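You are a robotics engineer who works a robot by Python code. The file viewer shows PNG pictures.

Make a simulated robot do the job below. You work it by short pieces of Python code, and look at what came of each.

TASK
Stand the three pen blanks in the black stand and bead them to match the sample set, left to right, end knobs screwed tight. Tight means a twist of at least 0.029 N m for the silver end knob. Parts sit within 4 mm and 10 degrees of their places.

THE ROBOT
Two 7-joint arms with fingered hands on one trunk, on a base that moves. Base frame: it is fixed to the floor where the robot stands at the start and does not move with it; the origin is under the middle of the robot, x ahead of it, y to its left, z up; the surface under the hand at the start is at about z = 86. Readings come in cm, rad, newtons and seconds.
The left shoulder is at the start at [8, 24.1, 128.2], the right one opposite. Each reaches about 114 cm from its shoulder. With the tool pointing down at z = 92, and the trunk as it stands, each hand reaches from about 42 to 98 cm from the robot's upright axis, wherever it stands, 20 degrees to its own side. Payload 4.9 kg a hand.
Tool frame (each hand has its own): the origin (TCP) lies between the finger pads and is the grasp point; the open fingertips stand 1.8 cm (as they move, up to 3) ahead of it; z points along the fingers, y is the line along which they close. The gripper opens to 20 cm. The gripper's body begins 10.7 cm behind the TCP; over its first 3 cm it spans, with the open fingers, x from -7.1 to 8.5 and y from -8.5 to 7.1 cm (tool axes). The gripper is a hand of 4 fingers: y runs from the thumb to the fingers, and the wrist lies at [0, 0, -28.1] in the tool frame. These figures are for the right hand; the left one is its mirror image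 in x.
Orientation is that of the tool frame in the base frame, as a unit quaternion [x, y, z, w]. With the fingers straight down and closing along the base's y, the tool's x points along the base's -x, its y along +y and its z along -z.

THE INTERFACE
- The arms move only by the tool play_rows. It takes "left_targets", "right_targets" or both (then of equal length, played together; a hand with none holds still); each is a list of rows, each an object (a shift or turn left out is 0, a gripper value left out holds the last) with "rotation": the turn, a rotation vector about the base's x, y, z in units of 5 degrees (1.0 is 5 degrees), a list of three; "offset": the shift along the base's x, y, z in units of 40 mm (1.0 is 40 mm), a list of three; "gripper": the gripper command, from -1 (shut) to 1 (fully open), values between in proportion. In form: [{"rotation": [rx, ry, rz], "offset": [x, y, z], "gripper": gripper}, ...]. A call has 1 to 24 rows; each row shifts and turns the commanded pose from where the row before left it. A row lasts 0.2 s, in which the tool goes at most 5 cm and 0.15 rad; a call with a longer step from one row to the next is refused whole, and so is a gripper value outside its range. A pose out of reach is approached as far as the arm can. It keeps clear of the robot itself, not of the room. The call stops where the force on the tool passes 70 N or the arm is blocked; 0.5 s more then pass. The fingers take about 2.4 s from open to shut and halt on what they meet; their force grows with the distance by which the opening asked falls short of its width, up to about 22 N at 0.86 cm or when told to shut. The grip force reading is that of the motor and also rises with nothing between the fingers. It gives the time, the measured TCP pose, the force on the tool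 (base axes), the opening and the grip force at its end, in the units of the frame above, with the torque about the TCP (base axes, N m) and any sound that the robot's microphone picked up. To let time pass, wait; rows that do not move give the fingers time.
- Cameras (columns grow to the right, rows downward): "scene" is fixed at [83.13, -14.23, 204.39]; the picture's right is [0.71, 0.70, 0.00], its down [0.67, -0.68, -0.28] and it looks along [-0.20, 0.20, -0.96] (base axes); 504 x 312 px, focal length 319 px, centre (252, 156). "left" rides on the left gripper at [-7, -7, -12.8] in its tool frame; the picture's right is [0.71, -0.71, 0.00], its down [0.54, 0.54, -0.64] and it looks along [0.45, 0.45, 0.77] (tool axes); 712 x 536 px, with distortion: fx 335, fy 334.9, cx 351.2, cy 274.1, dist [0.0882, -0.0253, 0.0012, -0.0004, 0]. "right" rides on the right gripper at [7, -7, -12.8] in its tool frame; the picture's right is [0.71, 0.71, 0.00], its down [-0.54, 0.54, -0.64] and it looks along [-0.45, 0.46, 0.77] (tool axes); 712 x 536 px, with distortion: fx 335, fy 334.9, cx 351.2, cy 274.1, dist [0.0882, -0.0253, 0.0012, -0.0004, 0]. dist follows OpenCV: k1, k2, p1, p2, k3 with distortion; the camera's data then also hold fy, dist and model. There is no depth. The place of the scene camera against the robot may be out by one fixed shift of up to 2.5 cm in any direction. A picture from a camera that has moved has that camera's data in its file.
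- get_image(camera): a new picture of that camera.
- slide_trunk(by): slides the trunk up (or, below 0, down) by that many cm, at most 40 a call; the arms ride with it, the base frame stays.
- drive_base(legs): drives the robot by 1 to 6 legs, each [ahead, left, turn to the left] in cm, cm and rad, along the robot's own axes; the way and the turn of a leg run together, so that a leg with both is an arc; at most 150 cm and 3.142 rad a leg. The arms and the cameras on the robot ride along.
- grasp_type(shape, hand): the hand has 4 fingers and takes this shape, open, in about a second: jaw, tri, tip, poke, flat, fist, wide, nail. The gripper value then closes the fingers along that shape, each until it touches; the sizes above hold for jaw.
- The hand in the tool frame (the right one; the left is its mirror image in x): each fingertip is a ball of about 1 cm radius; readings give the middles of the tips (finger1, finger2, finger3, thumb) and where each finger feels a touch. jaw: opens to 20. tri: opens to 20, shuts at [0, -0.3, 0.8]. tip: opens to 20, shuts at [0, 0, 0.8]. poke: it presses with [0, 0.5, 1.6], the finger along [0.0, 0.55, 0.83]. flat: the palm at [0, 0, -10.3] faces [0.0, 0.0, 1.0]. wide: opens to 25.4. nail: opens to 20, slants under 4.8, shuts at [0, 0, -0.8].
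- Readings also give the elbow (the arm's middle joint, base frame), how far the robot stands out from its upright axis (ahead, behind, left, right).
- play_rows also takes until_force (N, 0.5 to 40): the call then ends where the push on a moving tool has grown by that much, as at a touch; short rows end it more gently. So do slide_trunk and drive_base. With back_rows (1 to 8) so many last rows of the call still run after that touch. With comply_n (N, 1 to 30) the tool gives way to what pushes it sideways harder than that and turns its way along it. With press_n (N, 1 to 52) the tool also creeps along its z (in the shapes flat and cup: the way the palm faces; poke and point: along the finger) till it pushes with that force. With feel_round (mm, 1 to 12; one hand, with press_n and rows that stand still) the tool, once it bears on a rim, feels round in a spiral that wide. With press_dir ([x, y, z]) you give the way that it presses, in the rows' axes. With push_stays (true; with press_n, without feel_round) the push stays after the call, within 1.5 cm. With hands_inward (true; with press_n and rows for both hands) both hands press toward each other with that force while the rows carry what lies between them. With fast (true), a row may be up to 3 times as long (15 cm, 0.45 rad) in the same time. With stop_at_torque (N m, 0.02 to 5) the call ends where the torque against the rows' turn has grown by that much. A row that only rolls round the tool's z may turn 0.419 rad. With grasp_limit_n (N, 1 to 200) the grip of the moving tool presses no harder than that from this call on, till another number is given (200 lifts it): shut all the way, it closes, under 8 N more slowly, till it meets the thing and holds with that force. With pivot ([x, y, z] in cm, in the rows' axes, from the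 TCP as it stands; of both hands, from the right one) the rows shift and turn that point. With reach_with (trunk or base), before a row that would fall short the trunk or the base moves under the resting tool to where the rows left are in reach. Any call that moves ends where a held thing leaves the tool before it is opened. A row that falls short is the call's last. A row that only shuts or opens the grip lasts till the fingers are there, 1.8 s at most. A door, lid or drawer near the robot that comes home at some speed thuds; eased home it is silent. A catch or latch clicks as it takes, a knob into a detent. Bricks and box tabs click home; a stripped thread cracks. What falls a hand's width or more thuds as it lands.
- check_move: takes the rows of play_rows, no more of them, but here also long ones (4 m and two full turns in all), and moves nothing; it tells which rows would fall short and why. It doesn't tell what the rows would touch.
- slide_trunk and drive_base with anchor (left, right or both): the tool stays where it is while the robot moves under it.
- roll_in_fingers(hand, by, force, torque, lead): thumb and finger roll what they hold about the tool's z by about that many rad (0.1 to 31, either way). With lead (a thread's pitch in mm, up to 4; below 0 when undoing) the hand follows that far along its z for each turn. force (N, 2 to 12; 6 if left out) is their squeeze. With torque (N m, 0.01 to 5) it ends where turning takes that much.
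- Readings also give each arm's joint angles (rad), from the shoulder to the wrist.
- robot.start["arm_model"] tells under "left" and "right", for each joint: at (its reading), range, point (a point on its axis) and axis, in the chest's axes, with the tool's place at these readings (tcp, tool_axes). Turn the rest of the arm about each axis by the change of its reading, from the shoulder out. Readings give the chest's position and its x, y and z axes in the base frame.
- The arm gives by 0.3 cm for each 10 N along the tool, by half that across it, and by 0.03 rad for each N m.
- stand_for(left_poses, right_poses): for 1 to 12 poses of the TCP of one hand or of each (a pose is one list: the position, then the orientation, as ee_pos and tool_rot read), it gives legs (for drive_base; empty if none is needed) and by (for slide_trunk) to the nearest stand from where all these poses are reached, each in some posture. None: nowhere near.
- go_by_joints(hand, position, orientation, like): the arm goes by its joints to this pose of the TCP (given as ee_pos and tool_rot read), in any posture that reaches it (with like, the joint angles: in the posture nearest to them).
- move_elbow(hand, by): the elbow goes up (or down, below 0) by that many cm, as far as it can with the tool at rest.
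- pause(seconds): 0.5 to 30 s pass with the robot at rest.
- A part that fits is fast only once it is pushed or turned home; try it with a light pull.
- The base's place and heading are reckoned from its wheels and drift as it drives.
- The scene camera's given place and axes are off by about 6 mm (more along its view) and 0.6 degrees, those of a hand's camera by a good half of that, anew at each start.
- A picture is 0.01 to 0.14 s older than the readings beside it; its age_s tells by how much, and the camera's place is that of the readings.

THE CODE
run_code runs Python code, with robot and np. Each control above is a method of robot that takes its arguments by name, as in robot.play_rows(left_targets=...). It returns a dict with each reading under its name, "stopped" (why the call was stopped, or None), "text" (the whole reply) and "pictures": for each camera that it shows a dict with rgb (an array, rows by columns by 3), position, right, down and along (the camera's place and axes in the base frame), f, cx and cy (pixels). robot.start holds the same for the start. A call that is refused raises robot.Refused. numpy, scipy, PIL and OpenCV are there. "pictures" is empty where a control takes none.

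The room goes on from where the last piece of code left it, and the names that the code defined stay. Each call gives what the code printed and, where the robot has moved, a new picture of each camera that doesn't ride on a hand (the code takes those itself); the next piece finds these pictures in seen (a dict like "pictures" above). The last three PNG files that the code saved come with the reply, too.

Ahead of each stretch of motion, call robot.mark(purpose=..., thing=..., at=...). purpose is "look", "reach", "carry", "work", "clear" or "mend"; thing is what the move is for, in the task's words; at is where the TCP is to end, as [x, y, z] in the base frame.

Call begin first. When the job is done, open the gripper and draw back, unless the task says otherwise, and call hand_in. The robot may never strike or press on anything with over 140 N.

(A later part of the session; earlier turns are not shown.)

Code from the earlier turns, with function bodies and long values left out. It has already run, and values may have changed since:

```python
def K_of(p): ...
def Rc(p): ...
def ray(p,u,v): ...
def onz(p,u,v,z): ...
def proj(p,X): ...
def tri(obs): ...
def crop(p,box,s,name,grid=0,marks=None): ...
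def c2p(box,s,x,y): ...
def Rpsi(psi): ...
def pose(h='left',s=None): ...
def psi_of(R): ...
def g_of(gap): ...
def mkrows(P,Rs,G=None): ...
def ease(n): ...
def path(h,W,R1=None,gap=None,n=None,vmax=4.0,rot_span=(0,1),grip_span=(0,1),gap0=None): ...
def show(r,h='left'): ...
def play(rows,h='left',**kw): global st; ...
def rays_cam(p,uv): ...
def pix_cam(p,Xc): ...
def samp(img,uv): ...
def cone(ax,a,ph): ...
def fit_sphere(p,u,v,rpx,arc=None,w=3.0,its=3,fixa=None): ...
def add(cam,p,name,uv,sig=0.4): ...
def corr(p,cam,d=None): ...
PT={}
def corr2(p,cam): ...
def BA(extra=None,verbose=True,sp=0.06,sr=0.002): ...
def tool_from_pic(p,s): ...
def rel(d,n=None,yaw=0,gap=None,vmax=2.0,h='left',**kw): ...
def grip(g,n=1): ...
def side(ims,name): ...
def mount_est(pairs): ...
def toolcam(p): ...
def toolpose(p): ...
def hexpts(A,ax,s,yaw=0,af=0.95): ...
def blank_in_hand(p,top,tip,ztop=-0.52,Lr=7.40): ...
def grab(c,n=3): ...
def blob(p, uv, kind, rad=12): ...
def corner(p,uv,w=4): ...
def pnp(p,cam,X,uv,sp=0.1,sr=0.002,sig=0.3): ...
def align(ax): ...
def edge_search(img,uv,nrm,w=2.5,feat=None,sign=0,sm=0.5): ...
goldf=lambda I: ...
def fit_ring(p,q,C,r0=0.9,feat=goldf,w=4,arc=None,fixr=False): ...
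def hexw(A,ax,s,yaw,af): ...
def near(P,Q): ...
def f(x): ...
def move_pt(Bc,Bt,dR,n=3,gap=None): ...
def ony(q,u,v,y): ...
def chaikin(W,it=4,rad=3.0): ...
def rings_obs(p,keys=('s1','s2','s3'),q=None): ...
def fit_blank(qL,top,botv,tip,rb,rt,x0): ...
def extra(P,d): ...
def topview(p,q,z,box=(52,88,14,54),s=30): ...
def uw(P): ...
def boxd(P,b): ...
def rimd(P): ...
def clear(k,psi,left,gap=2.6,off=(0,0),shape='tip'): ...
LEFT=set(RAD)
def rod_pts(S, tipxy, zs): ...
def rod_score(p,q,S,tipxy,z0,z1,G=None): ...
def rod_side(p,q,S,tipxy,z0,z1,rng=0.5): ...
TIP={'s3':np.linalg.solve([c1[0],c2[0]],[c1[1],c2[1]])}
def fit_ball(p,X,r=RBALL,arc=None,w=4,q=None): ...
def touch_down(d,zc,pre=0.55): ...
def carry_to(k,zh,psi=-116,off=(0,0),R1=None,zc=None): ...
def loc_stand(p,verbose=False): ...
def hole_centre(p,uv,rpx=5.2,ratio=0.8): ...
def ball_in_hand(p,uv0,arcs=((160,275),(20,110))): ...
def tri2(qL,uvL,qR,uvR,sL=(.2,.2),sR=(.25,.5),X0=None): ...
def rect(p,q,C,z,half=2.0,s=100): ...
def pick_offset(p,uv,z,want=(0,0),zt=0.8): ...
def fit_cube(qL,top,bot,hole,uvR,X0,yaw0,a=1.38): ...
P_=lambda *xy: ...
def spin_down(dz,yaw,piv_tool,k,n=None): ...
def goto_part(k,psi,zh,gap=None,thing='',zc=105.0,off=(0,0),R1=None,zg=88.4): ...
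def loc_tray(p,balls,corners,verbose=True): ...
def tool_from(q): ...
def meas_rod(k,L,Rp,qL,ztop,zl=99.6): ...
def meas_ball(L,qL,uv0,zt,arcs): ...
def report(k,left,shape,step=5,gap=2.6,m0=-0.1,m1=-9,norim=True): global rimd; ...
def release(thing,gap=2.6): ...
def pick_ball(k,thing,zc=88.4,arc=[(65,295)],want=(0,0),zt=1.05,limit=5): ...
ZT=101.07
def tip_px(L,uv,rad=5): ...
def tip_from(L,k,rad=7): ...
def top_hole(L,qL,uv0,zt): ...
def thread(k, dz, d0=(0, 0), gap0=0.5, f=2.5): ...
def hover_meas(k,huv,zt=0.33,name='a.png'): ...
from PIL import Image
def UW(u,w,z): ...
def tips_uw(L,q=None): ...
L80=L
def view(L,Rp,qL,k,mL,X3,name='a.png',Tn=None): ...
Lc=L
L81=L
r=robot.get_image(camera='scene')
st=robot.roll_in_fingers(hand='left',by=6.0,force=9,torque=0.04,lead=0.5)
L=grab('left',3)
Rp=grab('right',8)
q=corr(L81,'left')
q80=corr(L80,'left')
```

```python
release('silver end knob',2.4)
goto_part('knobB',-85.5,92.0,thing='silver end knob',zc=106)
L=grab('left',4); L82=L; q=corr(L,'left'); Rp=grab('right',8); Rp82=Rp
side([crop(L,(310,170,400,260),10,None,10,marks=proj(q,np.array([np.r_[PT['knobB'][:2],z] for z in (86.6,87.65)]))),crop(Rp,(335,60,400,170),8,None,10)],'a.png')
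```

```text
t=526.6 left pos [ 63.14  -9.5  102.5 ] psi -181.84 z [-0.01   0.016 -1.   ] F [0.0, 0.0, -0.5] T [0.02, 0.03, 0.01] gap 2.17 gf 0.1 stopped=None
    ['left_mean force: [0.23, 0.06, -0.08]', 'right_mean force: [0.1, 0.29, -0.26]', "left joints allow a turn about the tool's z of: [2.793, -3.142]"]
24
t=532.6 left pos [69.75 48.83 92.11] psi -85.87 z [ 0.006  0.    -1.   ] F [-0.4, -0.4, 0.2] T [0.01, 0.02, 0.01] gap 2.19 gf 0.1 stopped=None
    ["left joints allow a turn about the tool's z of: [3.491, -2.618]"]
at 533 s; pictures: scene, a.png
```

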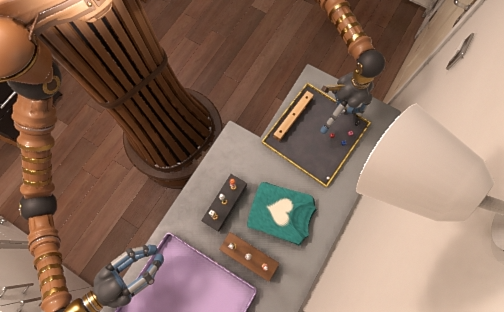

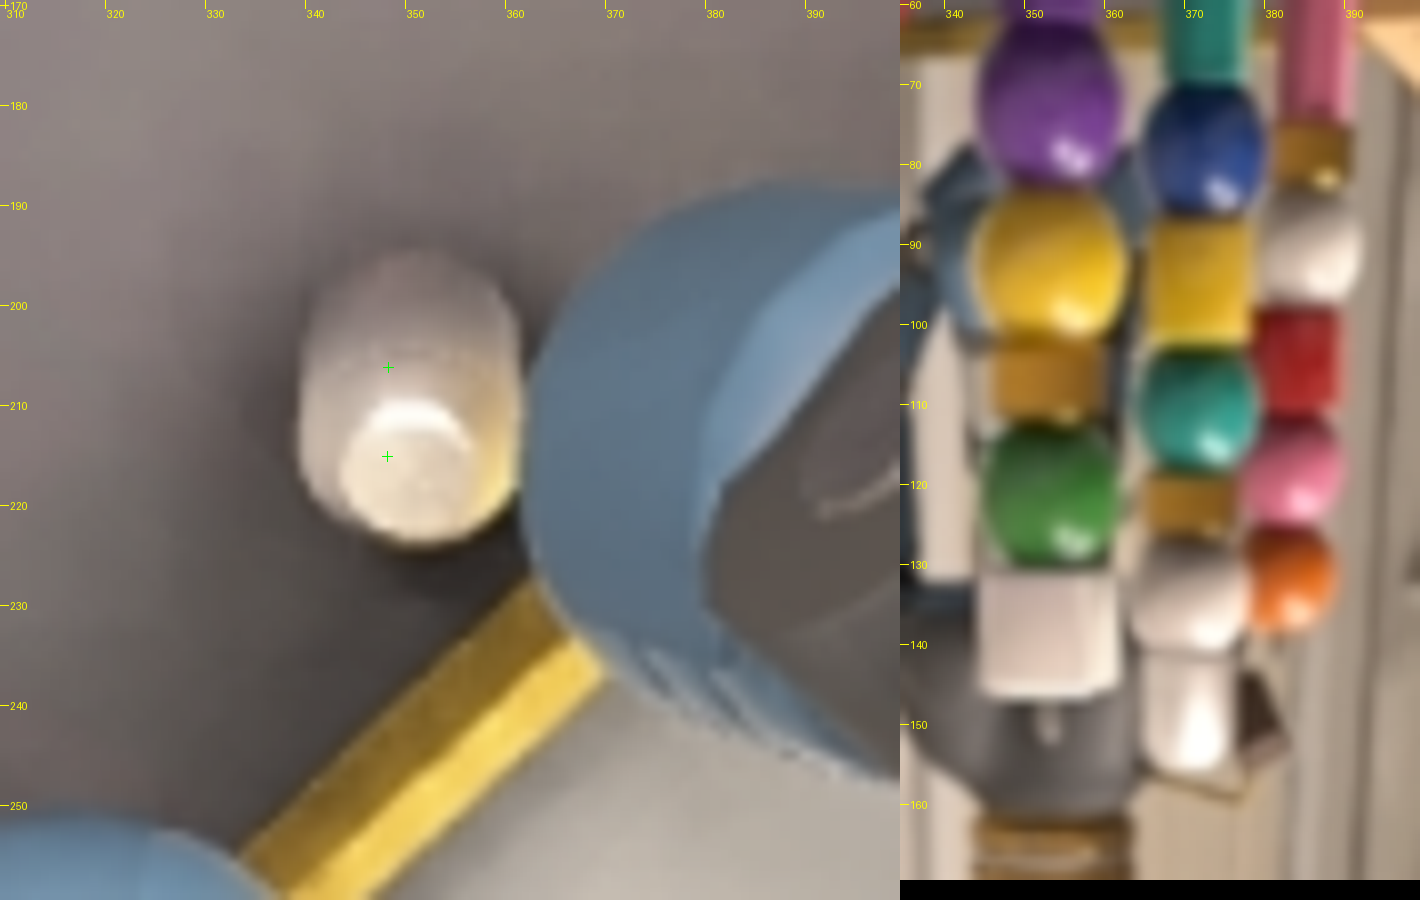

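```python
X,d=pick_offset(L,(350.5,213.6),87.65,zt=0.75); print(X,d)
touch_down(d,88.4); L=grab('left'); ims=[crop(L,(315,200,390,300),6,None,10)]
if st['left_ee_pos'][2]<88.7:
    play(grip(-1),grasp_limit_n=5,press_n=3)
    robot.mark(purpose='carry',thing='silver end knob',at=[*map(float,TIP['s1']),102.8])
    play([{'offset':[0,0,0.8/4]}]*3); L=grab('left'); ims.append(crop(L,(315,200,390,300),6,None,10)); LEFT.discard('knobB')
    side(ims,'b.png')
    if 0.25<st['left_finger_gap']<1.2 and 'left_touch' in st:
        T=onz(loc_stand(Lc),353.5,255.0,ZT); print('tip after cube',T); TIP['s1']=T[:2]
        carry_to('s1',104.5,psi=-105)
        L=grab('left',4); Rp=grab('right',8); qL=loc_stand(L,True); tc=toolcam(L)
        hc=np.array([350,248.3]); H=qL['position']+ray(qL,*hc)*np.linalg.norm(onz(tc,*hc,0.85)-tc['position'])
        print(H,TIP['s1']-H[:2], onz(tc,*hc,0.85))
        view(L,Rp,qL,'s1',[hc],[H,H-[0,0,1.2]])
else: side(ims,'b.png')
```

```text
[69.687 48.934 87.65 ] [ 0.051  0.099 -3.649]
t=535.1 left pos [69.71 48.93 88.55] psi -85.87 z [ 0.004  0.002 -1.   ] F [-0.5, -0.8, -0.5] T [0.0, 0.01, 0.03] gap 2.37 gf 0.1 stopped=stopped in row 7 (left hand): the force on the tool changed by as much as was asked; the commanded pose now lies on the row's line, as far along as the tool got
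    ["left joints allow a turn about the tool's z of: [3.491, -2.793]", "stopped in row 7 (left hand): the force on the tool changed by as much as was asked; the commanded pose now lies on the row's line, as far along as the tool got"]
t=536.4 left pos [69.75 49.03 88.45] psi -85.87 z [ 0.006  0.    -1.   ] F [0.3, -0.8, 1.0] T [0.02, 0.0, 0.0] gap 0.75 gf 4.5 stopped=None
    ['left_touch: [-, [0.1, 0.57, 0.84], -, [0.0, -0.81, 0.97]]', "left joints allow a turn about the tool's z of: [3.491, -2.793]"]
t=537.4 left pos [69.74 48.93 90.92] psi -85.87 z [ 0.006  0.    -1.   ] F [0.7, -0.4, -0.3] T [0.0, 0.01, 0.01] gap 0.75 gf 5.3 stopped=None
    ['left_touch: [-, [0.0, 0.58, 0.76], -, [-0.19, -0.62, 0.8]]', "left joints allow a turn about the tool's z of: [3.491, -2.618]"]
tip after cube [ 64.56  -15.587 101.07 ]
long 22
Traceback (most recent call last):
  File "code134", line 10, in <module>
    carry_to('s1',104.5,psi=-105)
    ~~~~~~~~^^^^^^^^^^^^^^^^^^^^^
  File "code52", line 9, in carry_to
    return play(rows)
  File "code6", line 61, in play
    st=robot.play_rows(**{h+'_targets':rows},**kw); show(st,h); return st
Refused: the rows must be a list of 1 to 24 entries
at 537 s; pictures: scene, b.png
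```

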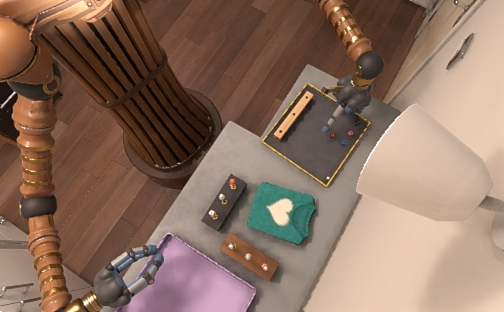

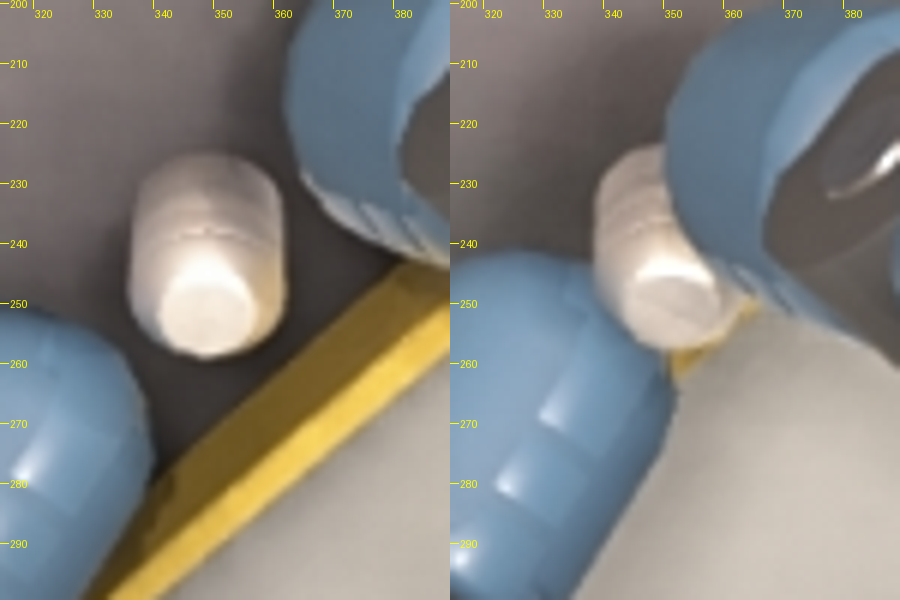

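```python
p,R=pose(); T=TIP['s1']; v=T-p[:2]; Ld=np.linalg.norm(v); v/=Ld
rows=path('left',[[*(p[:2]+v*2),96],[*(p[:2]+v*Ld*0.4),106.5],[T[0],T[1],106.0]],-92,vmax=4.6,rot_span=(0.1,0.9))+[{'offset':[0,0,-0.75/4]}]*2
print(len(rows)); play(rows)
L=grab('left',4); Rp=grab('right',8); qL=loc_stand(L,True); tc=toolcam(L)
hc=np.array([351.3,247.5]); H=qL['position']+ray(qL,*hc)*np.linalg.norm(onz(tc,*hc,0.85)-tc['position'])
print(H,TIP['s1']-H[:2], onz(tc,*hc,0.85))
view(L,Rp,qL,'s1',[hc],[H,H-[0,0,1.2]])
```

```text
23
t=543.0 left pos [ 64.72 -15.47 104.52] psi -91.70 z [ 0.     0.003 -1.   ] F [0.0, -0.1, 0.6] T [0.01, -0.02, 0.01] gap 0.75 gf 5.2 stopped=None
    ['left_touch: [-, [-0.03, 0.45, 0.77], -, [0.08, -0.59, 0.83]]', "left joints allow a turn about the tool's z of: [4.363, -1.571]"]
loc 4 shift [ 0.032  0.028 -0.08 ] rms 1.13
[ 64.65  -15.434 103.594] [-0.09  -0.153] [ 0.034 -0.062  0.85 ]
at 543 s; pictures: scene, a.png
```

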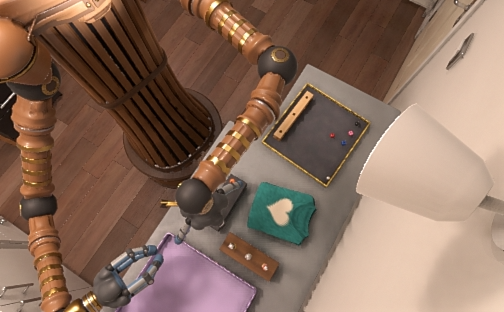

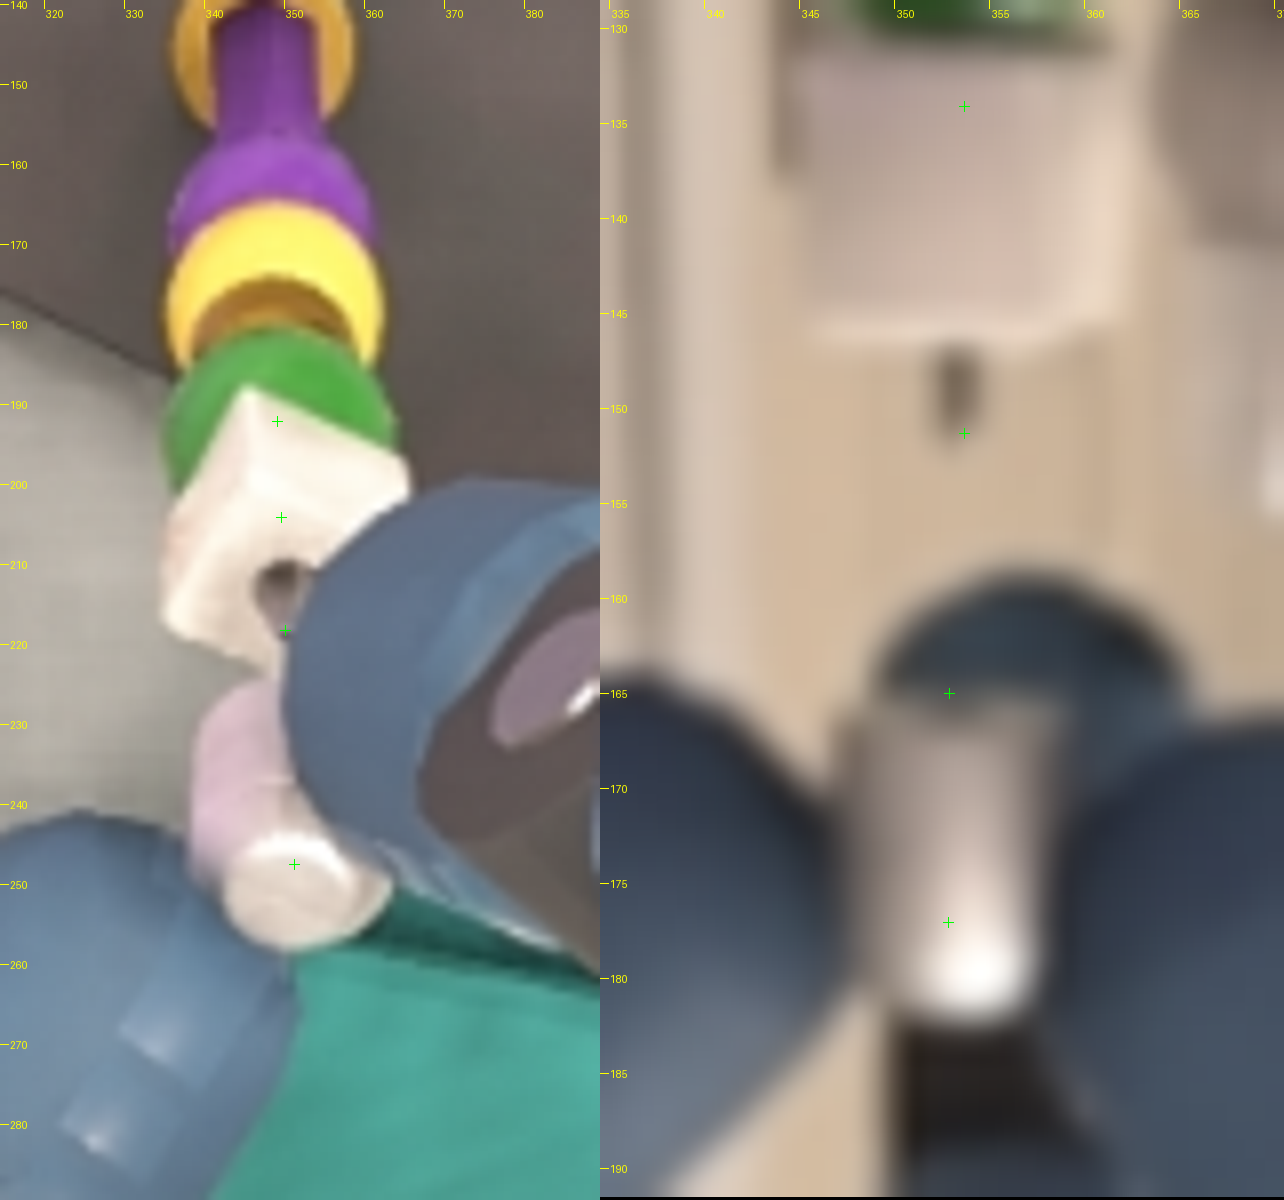

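```python
robot.mark(purpose='carry',thing='silver end knob',at=[64.65,-15.6,102.8])
rows=[{'offset':[-0.05/4,-0.13/4,-0.6/4]},{'offset':[0,0,-0.45/4]}]+[{'offset':[0,0,-0.12/4]}]*10
play(rows,until_force=2)
L=grab('left',3); Rp=grab('right',8); Ls1=L; Rs1=Rp
side([crop(L,(315,180,390,280),8,None,10),crop(Rp,(330,120,380,175),15,None,5)],'a.png')
z=pose()[1].as_matrix()[:,2]
r=robot.check_move(left_targets=[{'rotation':[0,0,-3.5]}]*5); print(r['text'][:500]); print(st['left_fingertips'])
```

```text
t=545.5 left pos [ 64.52 -15.75 102.8 ] psi -91.70 z [ 0.     0.003 -1.   ] F [0.4, -0.3, 1.1] T [0.01, 0.01, 0.01] gap 0.76 gf 4.9 stopped=stopped in row 10 (left hand): the force on the tool changed by as much as was asked; the commanded pose now lies on the row's line, as far along as the tool got
    ['left_touch: [-, [0.03, 0.6, 0.85], -, [-0.13, -0.57, 0.8]]', "left joints allow a turn about the tool's z of: [4.363, -1.745]", "stopped in row 10 (left hand): the force on the tool changed by as much as was asked; the commanded pose now lies on the row's line, as far along as the tool got"]
every row is in reach
left fingertips at the last pose, as now bent (base frame): [[51.9, -15.8, 102.5], [64.7, -16.9, 101.9], [76.7, -15.4, 102.5], [64.6, -14.2, 102.0]]
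[[-12.71, 0.04, 0.22], [-0.03, 1.33, 0.9], [12.1, 0.0, 0.27], [0.0, -1.45, 0.82]]
at 546 s; pictures: scene, a.png
```

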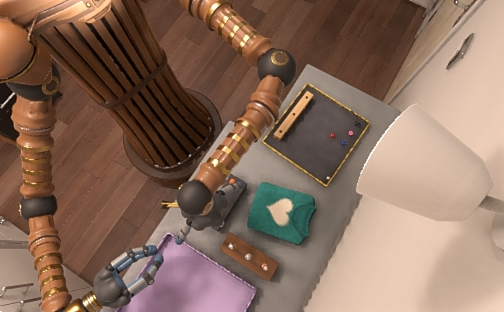

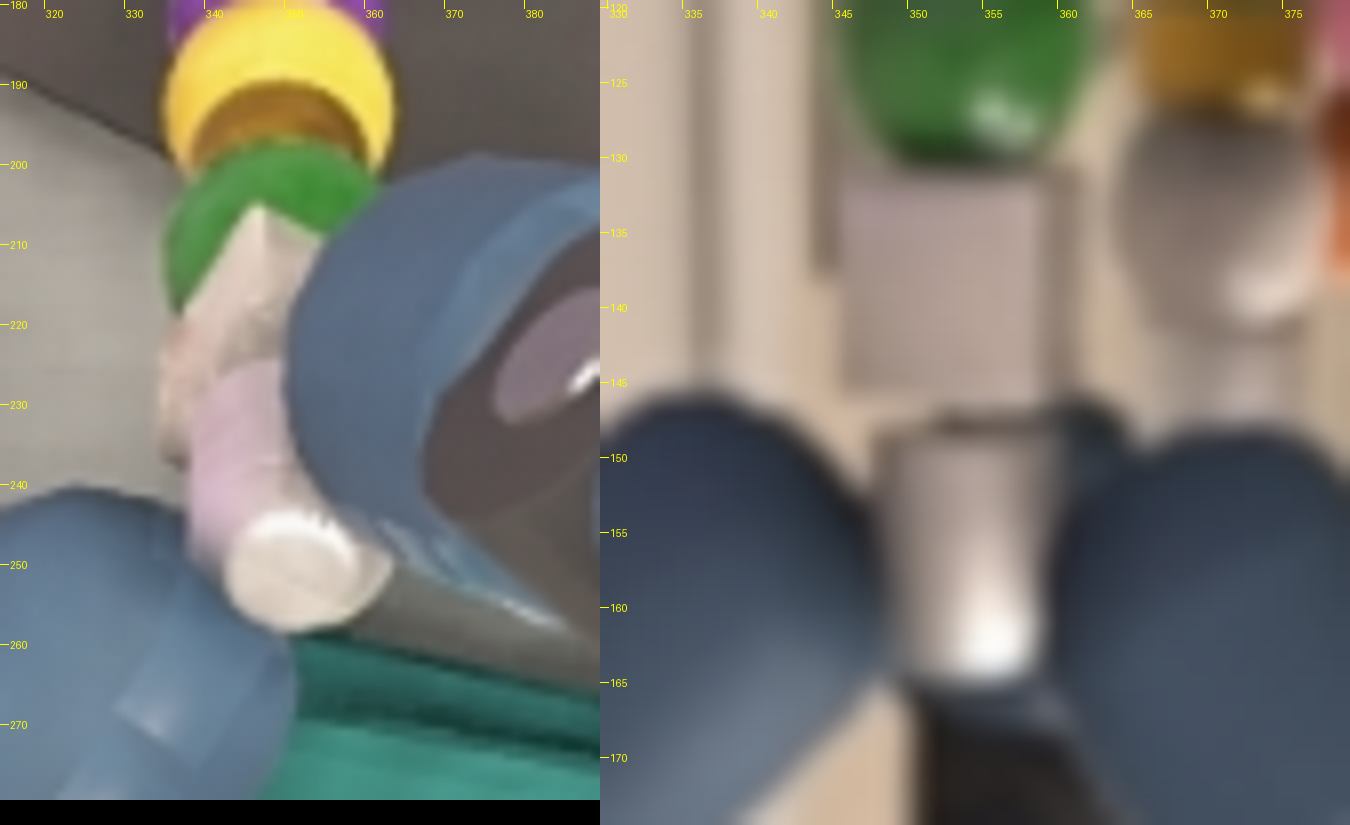

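```python
def brief(r):
    p,R=pose('left',r); ex=[l for l in r['text'].split('\n') if any(w in l for w in('sound','click','crack','thud','heard'))]
    print(f"t={r['t']} p {p} psi {psi_of(R):.1f} F {r['left_contact_force']} Tz {r['left_ft_torque'][2]} gap {r['left_finger_gap']} gf {r['left_grasp_force']} touch {[i for i,x in enumerate(r.get('left_touch',[])) if x is not None and x!='-']} {r['stopped'] or ''} {ex or ''}")
def go(rows,**kw):
    global st
    st=robot.play_rows(left_targets=rows,**kw); brief(st); return st
def psi_now():
    a=psi_of(pose()[1]); return a-360 if a>20 else a
def turn(psi1,step=17.5,**kw):
    a=psi1-psi_now(); n=max(1,int(np.ceil(abs(a)/step)))
    return go([{'rotation':[0,0,a/n/5]}]*n,**kw)
def regrip(psi0,dz=0.0,force=6,dxy=(0,0)):
    a=psi0-psi_now(); n=int(np.ceil(abs(a)/23.0))
    rows=[{'gripper':float(g_of(2.4))}]+[{'rotation':[0,0,a/n/5]}]*n
    if dz or any(dxy): rows+=[{'offset':[dxy[0]/4,dxy[1]/4,dz/4]}]
    return go(rows+[{'gripper':-1}],grasp_limit_n=force)
p,R=pose(); robot.mark(purpose='work',thing='silver end knob',at=[float(p[0]),float(p[1]),float(p[2]-0.2)])
turn(-176.5,stop_at_torque=0.025,press_n=2)
print(st.get('left_touch'))
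if st['stopped'] is None:
    regrip(-91.5,dz=-0.1)
L=grab('left',3); Rp=grab('right',8)
side([crop(L,(315,180,390,280),8,None,10),crop(Rp,(330,120,380,175),15,None,5)],'a.png')
```

```text
t=547.2 p [ 64.47 -15.7  102.67] psi -176.4 F [-0.3, 0.4, 1.9] Tz 0.04 gap 0.76 gf 5.2 touch [1, 3]  
[None, [0.03, 0.67, 0.87], None, [0.08, -0.67, 0.81]]
t=551.0 p [ 64.54 -15.56 102.56] psi -91.7 F [-0.1, 0.1, -0.6] Tz -0.02 gap 0.98 gf 5.7 touch [1, 3]
at 551 s; pictures: scene, a.png
```

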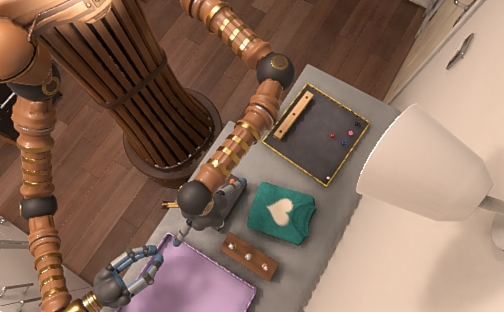

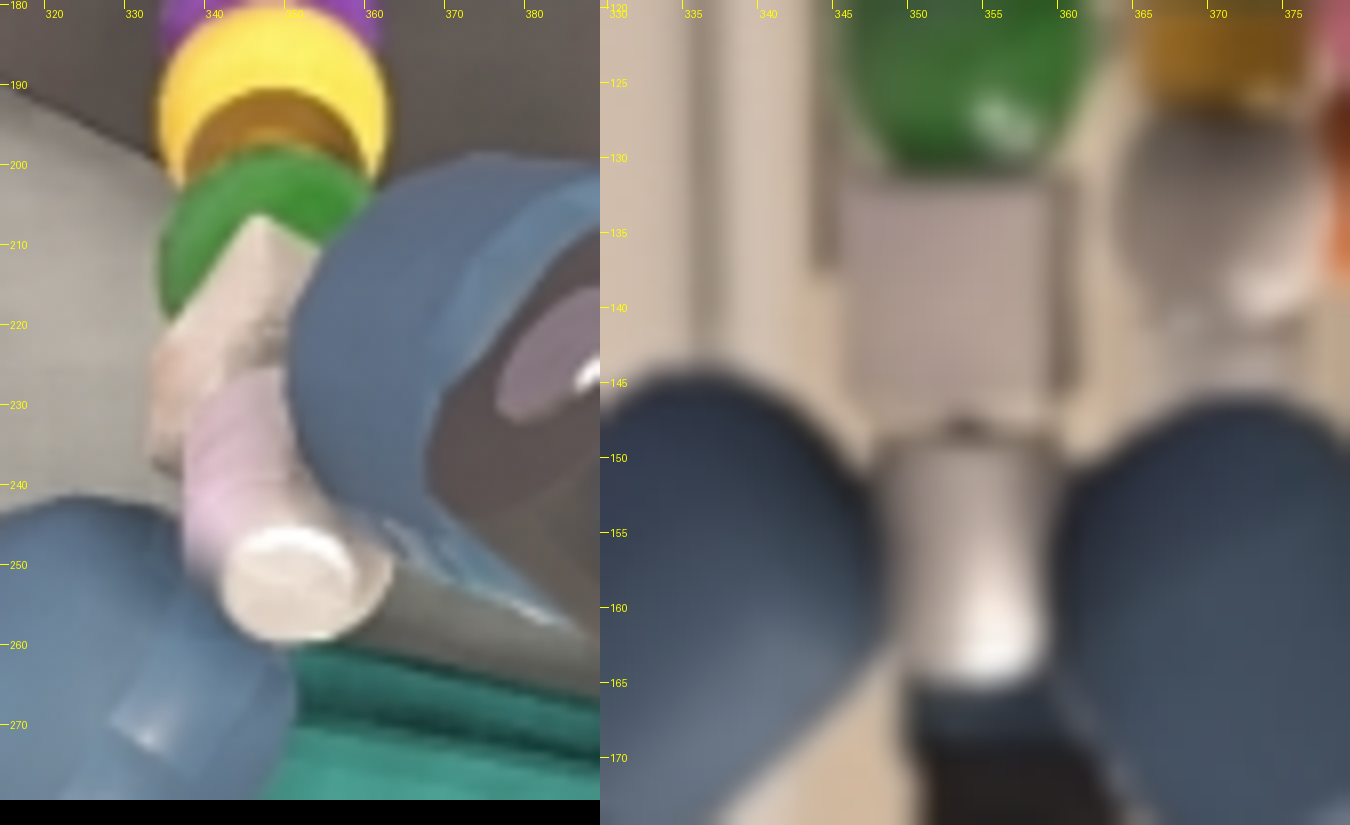

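```python
def vtop(Rp,u,v0,v1):
    g=Rp['rgb'].astype(float).mean(2)[:,u-1:u+2].mean(1); dg=-(g[v0+1:v1+1]-g[v0-1:v1-1]); i=dg.argmax(); w=np.clip(dg[max(i-2,0):i+3],0,None); return v0+(w*np.arange(max(i-2,0),max(i-2,0)+len(w))).sum()/w.sum()
print('vtop',vtop(Rs1,354,159,170),vtop(Rp,354,159,170))
nst=1
for i in range(5):
    turn(-176.5,stop_at_torque=0.025); nst+=1
    if st['stopped'] is not None: break
    regrip(-91.5)
    Rp=grab('right',6); print('  stroke',nst,'vtop',round(vtop(Rp,354,159,170),2))
L=grab('left',3); Rp=grab('right',8)
side([crop(L,(315,180,390,280),8,None,10),crop(Rp,(330,120,380,175),15,None,5)],'a.png')
```

```text
vtop 164.90610636900854 165.07476635514018
t=552.5 p [ 64.5  -15.54 102.55] psi -176.4 F [0.0, 0.4, -0.2] Tz 0.0 gap 0.91 gf 6.1 touch [1, 3]  
t=556.2 p [ 64.63 -15.7  102.48] psi -91.1 F [0.4, 0.1, 0.4] Tz 0.01 gap 1.03 gf 5.7 touch [1, 3]  
  stroke 2 vtop 164.68
t=557.7 p [ 64.54 -15.71 102.61] psi -176.8 F [-0.7, 1.1, 0.0] Tz 0.04 gap 0.99 gf 6.0 touch [1, 3]  
t=561.2 p [ 64.59 -15.71 102.66] psi -91.6 F [0.2, 0.3, 0.1] Tz -0.02 gap 0.64 gf 6.2 touch [1, 3]  
  stroke 3 vtop 164.71
t=562.8 p [ 64.5  -15.6  102.51] psi -176.4 F [-0.5, -0.2, 1.0] Tz 0.0 gap 0.58 gf 6.1 touch [1, 3]  
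t=566.5 p [ 64.54 -15.63 102.48] psi -91.3 F [-0.6, 0.7, -0.3] Tz -0.01 gap 0.86 gf 6.2 touch [1, 3]  
  stroke 4 vtop 164.7
t=568.1 p [ 64.62 -15.53 102.55] psi -176.6 F [-0.4, 0.6, 1.0] Tz 0.0 gap 0.87 gf 6.1 touch [1, 3]  
t=571.6 p [ 64.58 -15.52 102.58] psi -91.3 F [-1.0, 0.2, -0.1] Tz 0.01 gap 0.65 gf 5.6 touch [1, 3]  
  stroke 5 vtop 164.67
t=573.1 p [ 64.69 -15.58 102.57] psi -176.8 F [-0.5, 0.8, 0.5] Tz 0.04 gap 0.66 gf 6.6 touch [1, 3]  
t=576.8 p [ 64.72 -15.55 102.55] psi -91.6 F [-0.4, 0.8, 0.1] Tz -0.02 gap 0.79 gf 5.9 touch [1, 3]  
  stroke 6 vtop 164.37
at 577 s; pictures: scene, a.png
```

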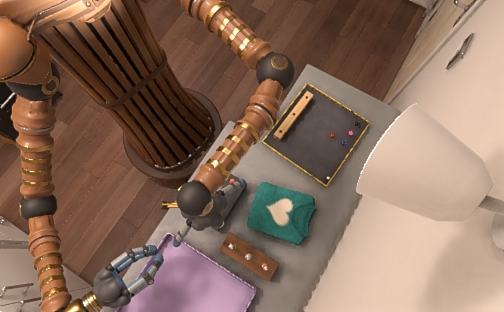

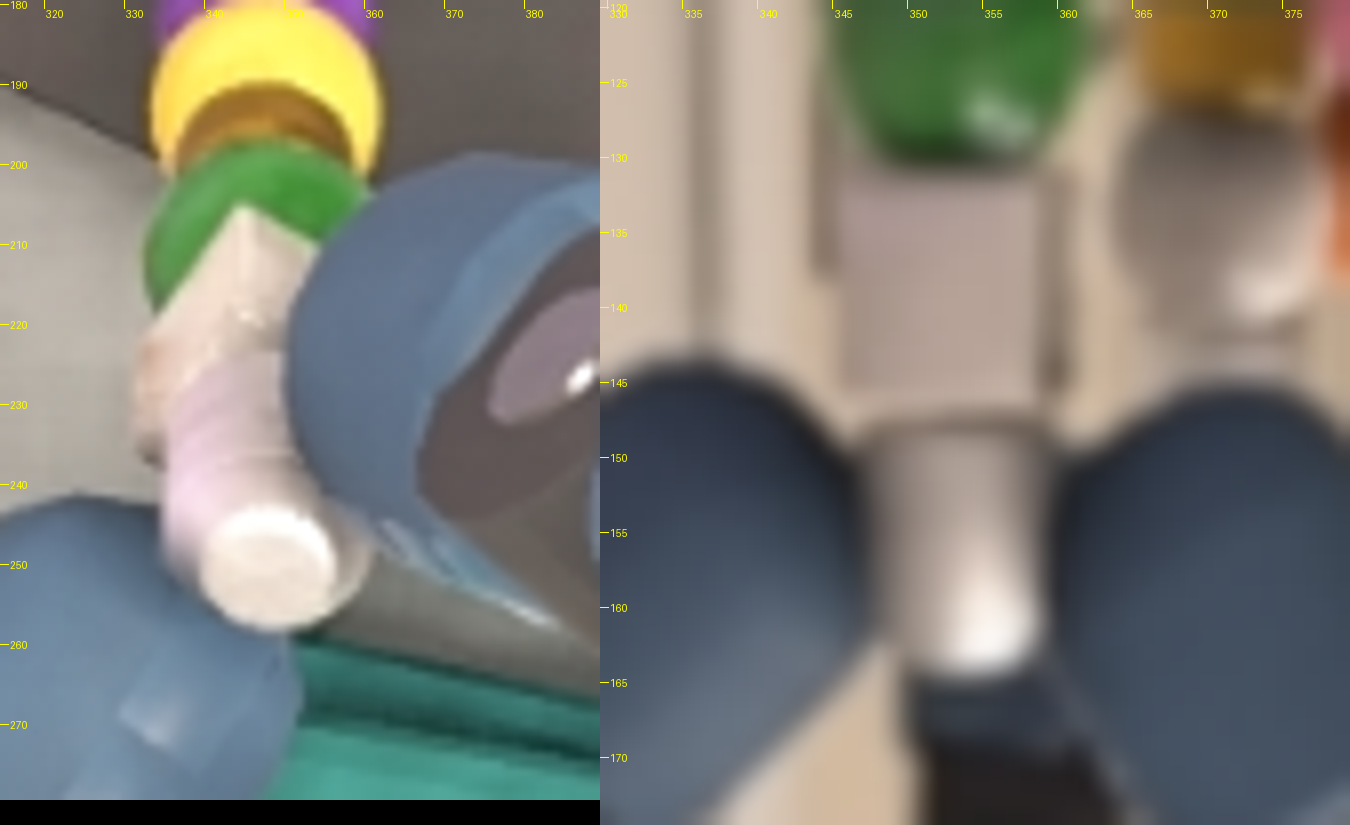

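```python
for i in range(14):
    turn(-176.5,stop_at_torque=0.025); nst+=1
    if st['stopped'] is not None: break
    regrip(-91.5,dz=-0.08 if i==3 else 0)
    Rp=grab('right',6); print('  stroke',nst,'vtop',round(vtop(Rp,354,159,170),2))
L=grab('left',3); Rp=grab('right',8)
side([crop(L,(315,180,390,280),8,None,10),crop(Rp,(330,120,380,175),15,None,5)],'a.png')
```

```text
t=578.3 p [ 64.69 -15.59 102.58] psi -176.2 F [-0.4, 0.2, 0.0] Tz -0.02 gap 0.72 gf 6.1 touch [1, 3]  
t=581.9 p [ 64.69 -15.53 102.54] psi -91.8 F [-0.5, 0.6, 0.1] Tz -0.01 gap 0.86 gf 6.5 touch [1, 3]  
  stroke 7 vtop 164.65
t=583.4 p [ 64.74 -15.63 102.67] psi -176.4 F [0.8, 0.0, -0.4] Tz -0.03 gap 0.81 gf 5.5 touch [1, 3]  
t=586.9 p [ 64.58 -15.62 102.58] psi -91.6 F [-0.1, 0.3, -0.3] Tz 0.04 gap 1.06 gf 6.5 touch [1, 3]  
  stroke 8 vtop 165.12
t=588.4 p [ 64.61 -15.6  102.57] psi -176.6 F [-0.2, -1.2, 0.2] Tz -0.01 gap 1.07 gf 5.9 touch [1, 3]  
t=591.8 p [ 64.6  -15.59 102.56] psi -91.3 F [-0.4, -0.2, 0.1] Tz -0.02 gap 0.79 gf 6.7 touch [1, 3]  
  stroke 9 vtop 164.51
t=593.2 p [ 64.82 -15.57 102.59] psi -176.6 F [-0.9, -0.7, -0.4] Tz -0.02 gap 0.75 gf 5.8 touch [1, 3]  
t=597.1 p [ 64.63 -15.65 102.38] psi -91.3 F [-0.3, -0.1, -0.3] Tz 0.04 gap 0.74 gf 6.1 touch [1, 3]  
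  stroke 10 vtop 163.81
t=598.6 p [ 64.62 -15.62 102.34] psi -176.7 F [0.1, -0.1, 0.5] Tz -0.01 gap 0.76 gf 6.2 touch [1, 3]  
t=602.1 p [ 64.48 -15.55 102.33] psi -91.3 F [-0.3, -0.6, -0.4] Tz -0.01 gap 0.89 gf 6.2 touch [1, 3]  
  stroke 11 vtop 163.87
t=603.6 p [ 64.64 -15.74 102.49] psi -176.4 F [0.3, -0.3, 0.3] Tz 0.0 gap 0.74 gf 5.9 touch [1, 3]  
t=607.2 p [ 64.57 -15.63 102.6 ] psi -91.6 F [-0.3, -0.8, -1.0] Tz 0.02 gap 0.94 gf 5.8 touch [1, 3]  
  stroke 12 vtop 163.96
t=608.6 p [ 64.49 -15.74 102.38] psi -176.4 F [0.7, -0.8, -0.1] Tz 0.0 gap 0.95 gf 5.7 touch [1, 3]  
t=612.4 p [ 64.54 -15.76 102.41] psi -91.5 F [0.4, -1.1, 0.1] Tz -0.02 gap 0.75 gf 5.8 touch [1, 3]  
  stroke 13 vtop 163.01
t=614.0 p [ 64.46 -15.77 102.42] psi -176.8 F [0.4, -0.3, 0.2] Tz 0.0 gap 0.74 gf 6.7 touch [1, 3]  
t=617.7 p [ 64.53 -15.7  102.48] psi -91.5 F [1.1, 0.3, 0.3] Tz -0.02 gap 1.04 gf 6.3 touch [1, 3]  
  stroke 14 vtop 163.43
t=619.2 p [ 64.59 -15.55 102.34] psi -176.6 F [-0.7, -1.0, 0.2] Tz -0.01 gap 1.03 gf 5.7 touch [1, 3]  
t=622.9 p [ 64.7  -15.66 102.5 ] psi -91.3 F [0.8, 0.2, 0.4] Tz 0.03 gap 1.03 gf 6.5 touch [1, 3]  
  stroke 15 vtop 163.04
t=624.4 p [ 64.77 -15.57 102.49] psi -176.6 F [0.2, -0.5, 0.0] Tz 0.03 gap 1.1 gf 5.7 touch [1, 3]  
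t=627.8 p [ 64.64 -15.52 102.37] psi -91.4 F [0.9, 0.1, 0.3] Tz 0.02 gap 0.98 gf 5.7 touch [1, 3]  
  stroke 16 vtop 162.78
t=629.2 p [ 64.69 -15.53 102.37] psi -176.8 F [0.0, 1.0, 1.6] Tz 0.02 gap 0.9 gf 3.6 touch [1, 3]  
t=633.0 p [ 64.66 -15.47 102.4 ] psi -91.3 F [0.0, -0.5, -0.2] Tz 0.02 gap 0.78 gf 6.0 touch [1, 3]  
  stroke 17 vtop 162.87
t=634.6 p [ 64.64 -15.49 102.42] psi -176.4 F [0.6, -1.7, -0.3] Tz 0.0 gap 0.74 gf 6.1 touch [1, 3]  
t=638.1 p [ 64.6  -15.52 102.42] psi -91.5 F [-0.5, -0.1, -1.2] Tz 0.0 gap 0.68 gf 6.4 touch [1, 3]  
  stroke 18 vtop 162.5
t=639.6 p [ 64.65 -15.54 102.42] psi -176.4 F [0.1, 0.1, 0.7] Tz 0.06 gap 0.61 gf 5.8 touch [1, 3]  
t=643.2 p [ 64.64 -15.54 102.39] psi -91.6 F [0.2, -1.4, -1.0] Tz 0.0 gap 0.88 gf 6.1 touch [1, 3]  
  stroke 19 vtop 162.89
t=644.7 p [ 64.71 -15.52 102.5 ] psi -176.6 F [2.8, 0.6, -0.7] Tz 0.03 gap 0.71 gf 5.2 touch [1, 3]  
t=648.2 p [ 64.64 -15.47 102.34] psi -91.2 F [-0.4, -0.2, 0.1] Tz 0.01 gap 0.8 gf 5.9 touch [1, 3]  
  stroke 20 vtop 162.96
at 648 s; pictures: scene, a.png
```

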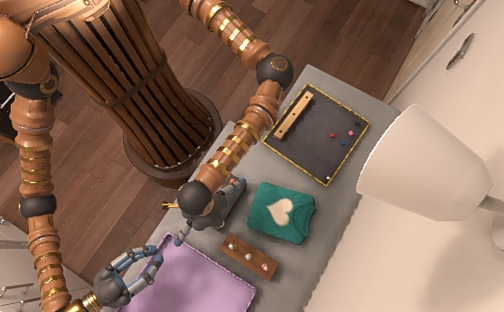

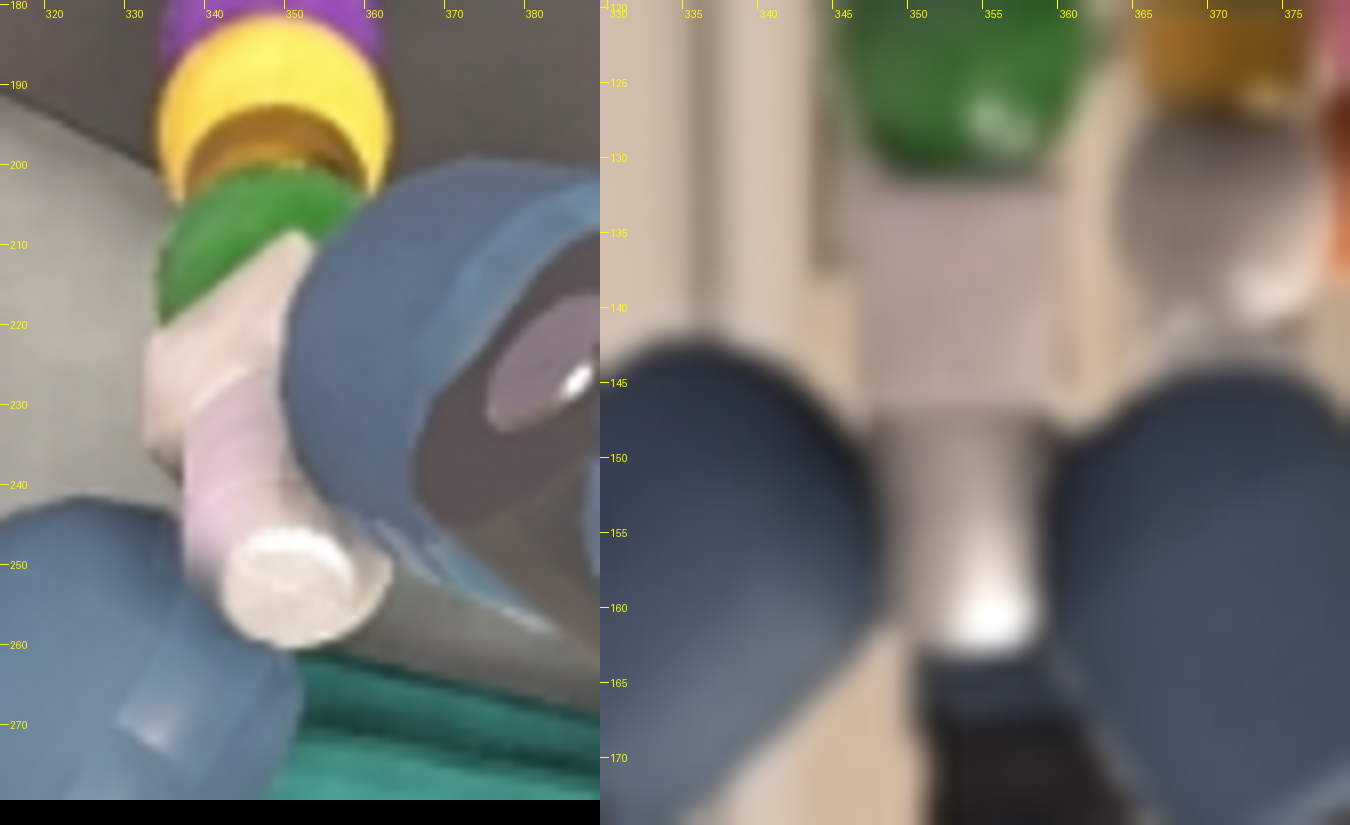

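```python
go([{'gripper':-1}],grasp_limit_n=11)
turn(-176.5,step=5.0,stop_at_torque=0.04)
print(st['text'].split('\n')[-3:])
L=grab('left',3); Rp=grab('right',8)
side([crop(L,(315,180,390,280),8,None,10),crop(Rp,(330,120,380,175),15,None,5)],'a.png')
```

```text
t=648.9 p [ 64.63 -15.47 102.36] psi -91.2 F [0.2, 0.0, -0.4] Tz 0.04 gap 0.74 gf 10.9 touch [1, 3]  
t=653.2 p [ 64.79 -15.66 102.61] psi -176.7 F [3.5, -2.0, -0.8] Tz 0.02 gap 0.58 gf 11.0 touch [1, 3]  
['stands out: [77.5, 30.0, 32.3, 69.3]', 'chest position: [0.67, -0.34, 129.08]', 'chest axes: [[1.0, -0.0001, -0.005], [0.0001, 1.0, 0.0026], [0.005, -0.0026, 1.0]]']
at 653 s; pictures: scene, a.png
```

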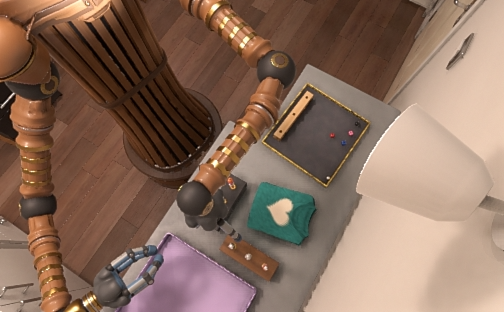

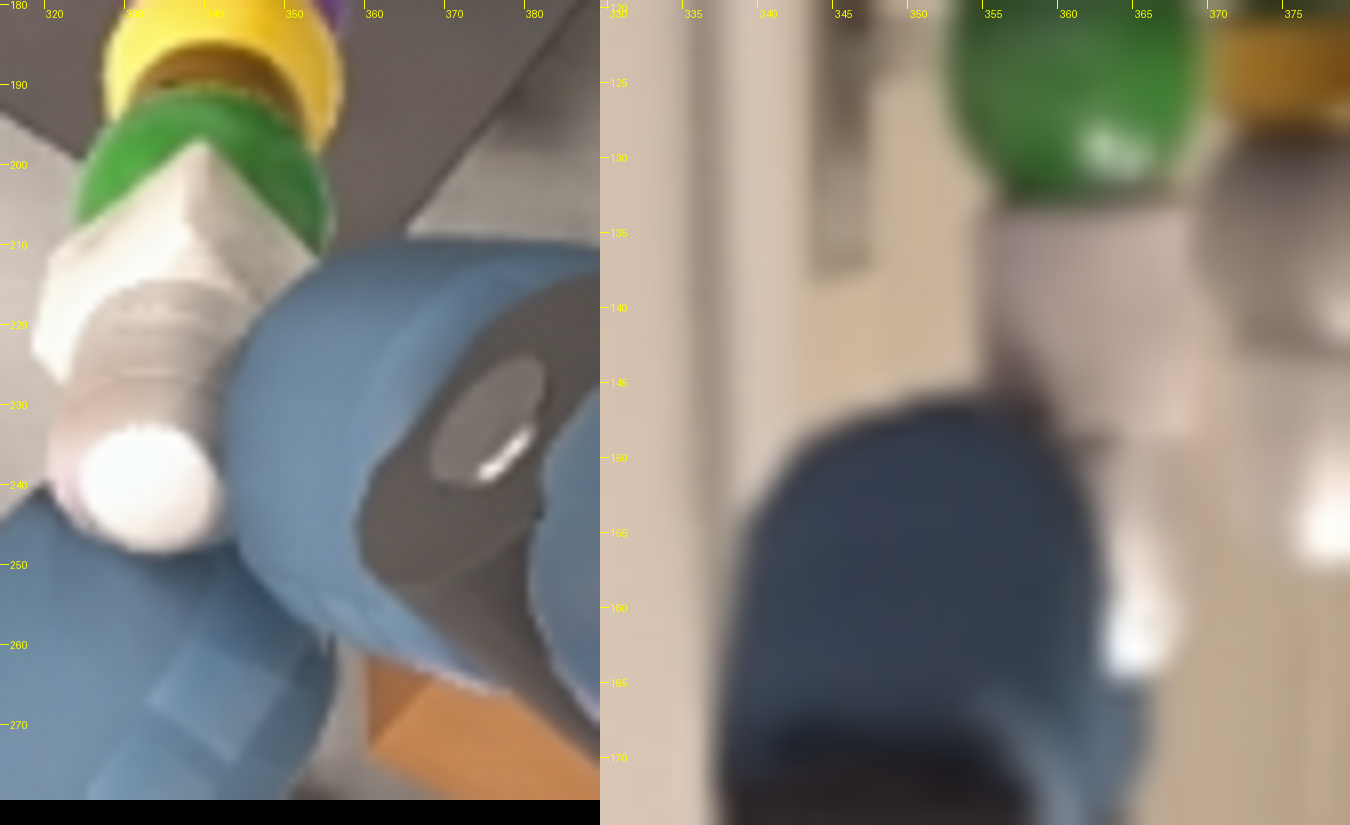

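```python
print(st['left_fingertips'],st['left_touch'])
S=grab('scene',4)
side([crop(Rp82,(300,0,440,175),5,None,10),crop(Rp,(300,0,440,175),5,None,10)],'a.png')
Image.fromarray(L['rgb']).resize((1424,1072)).save('b.png')
```

```text
[[-11.59, -0.01, 0.61], [-0.08, 0.89, 0.61], [11.48, -0.09, 0.59], [-0.01, -0.85, 0.54]] [None, [-0.48, 0.5, 1.09], None, [-0.6, -0.38, 0.56]]
at 653 s; pictures: a.png, b.png
```

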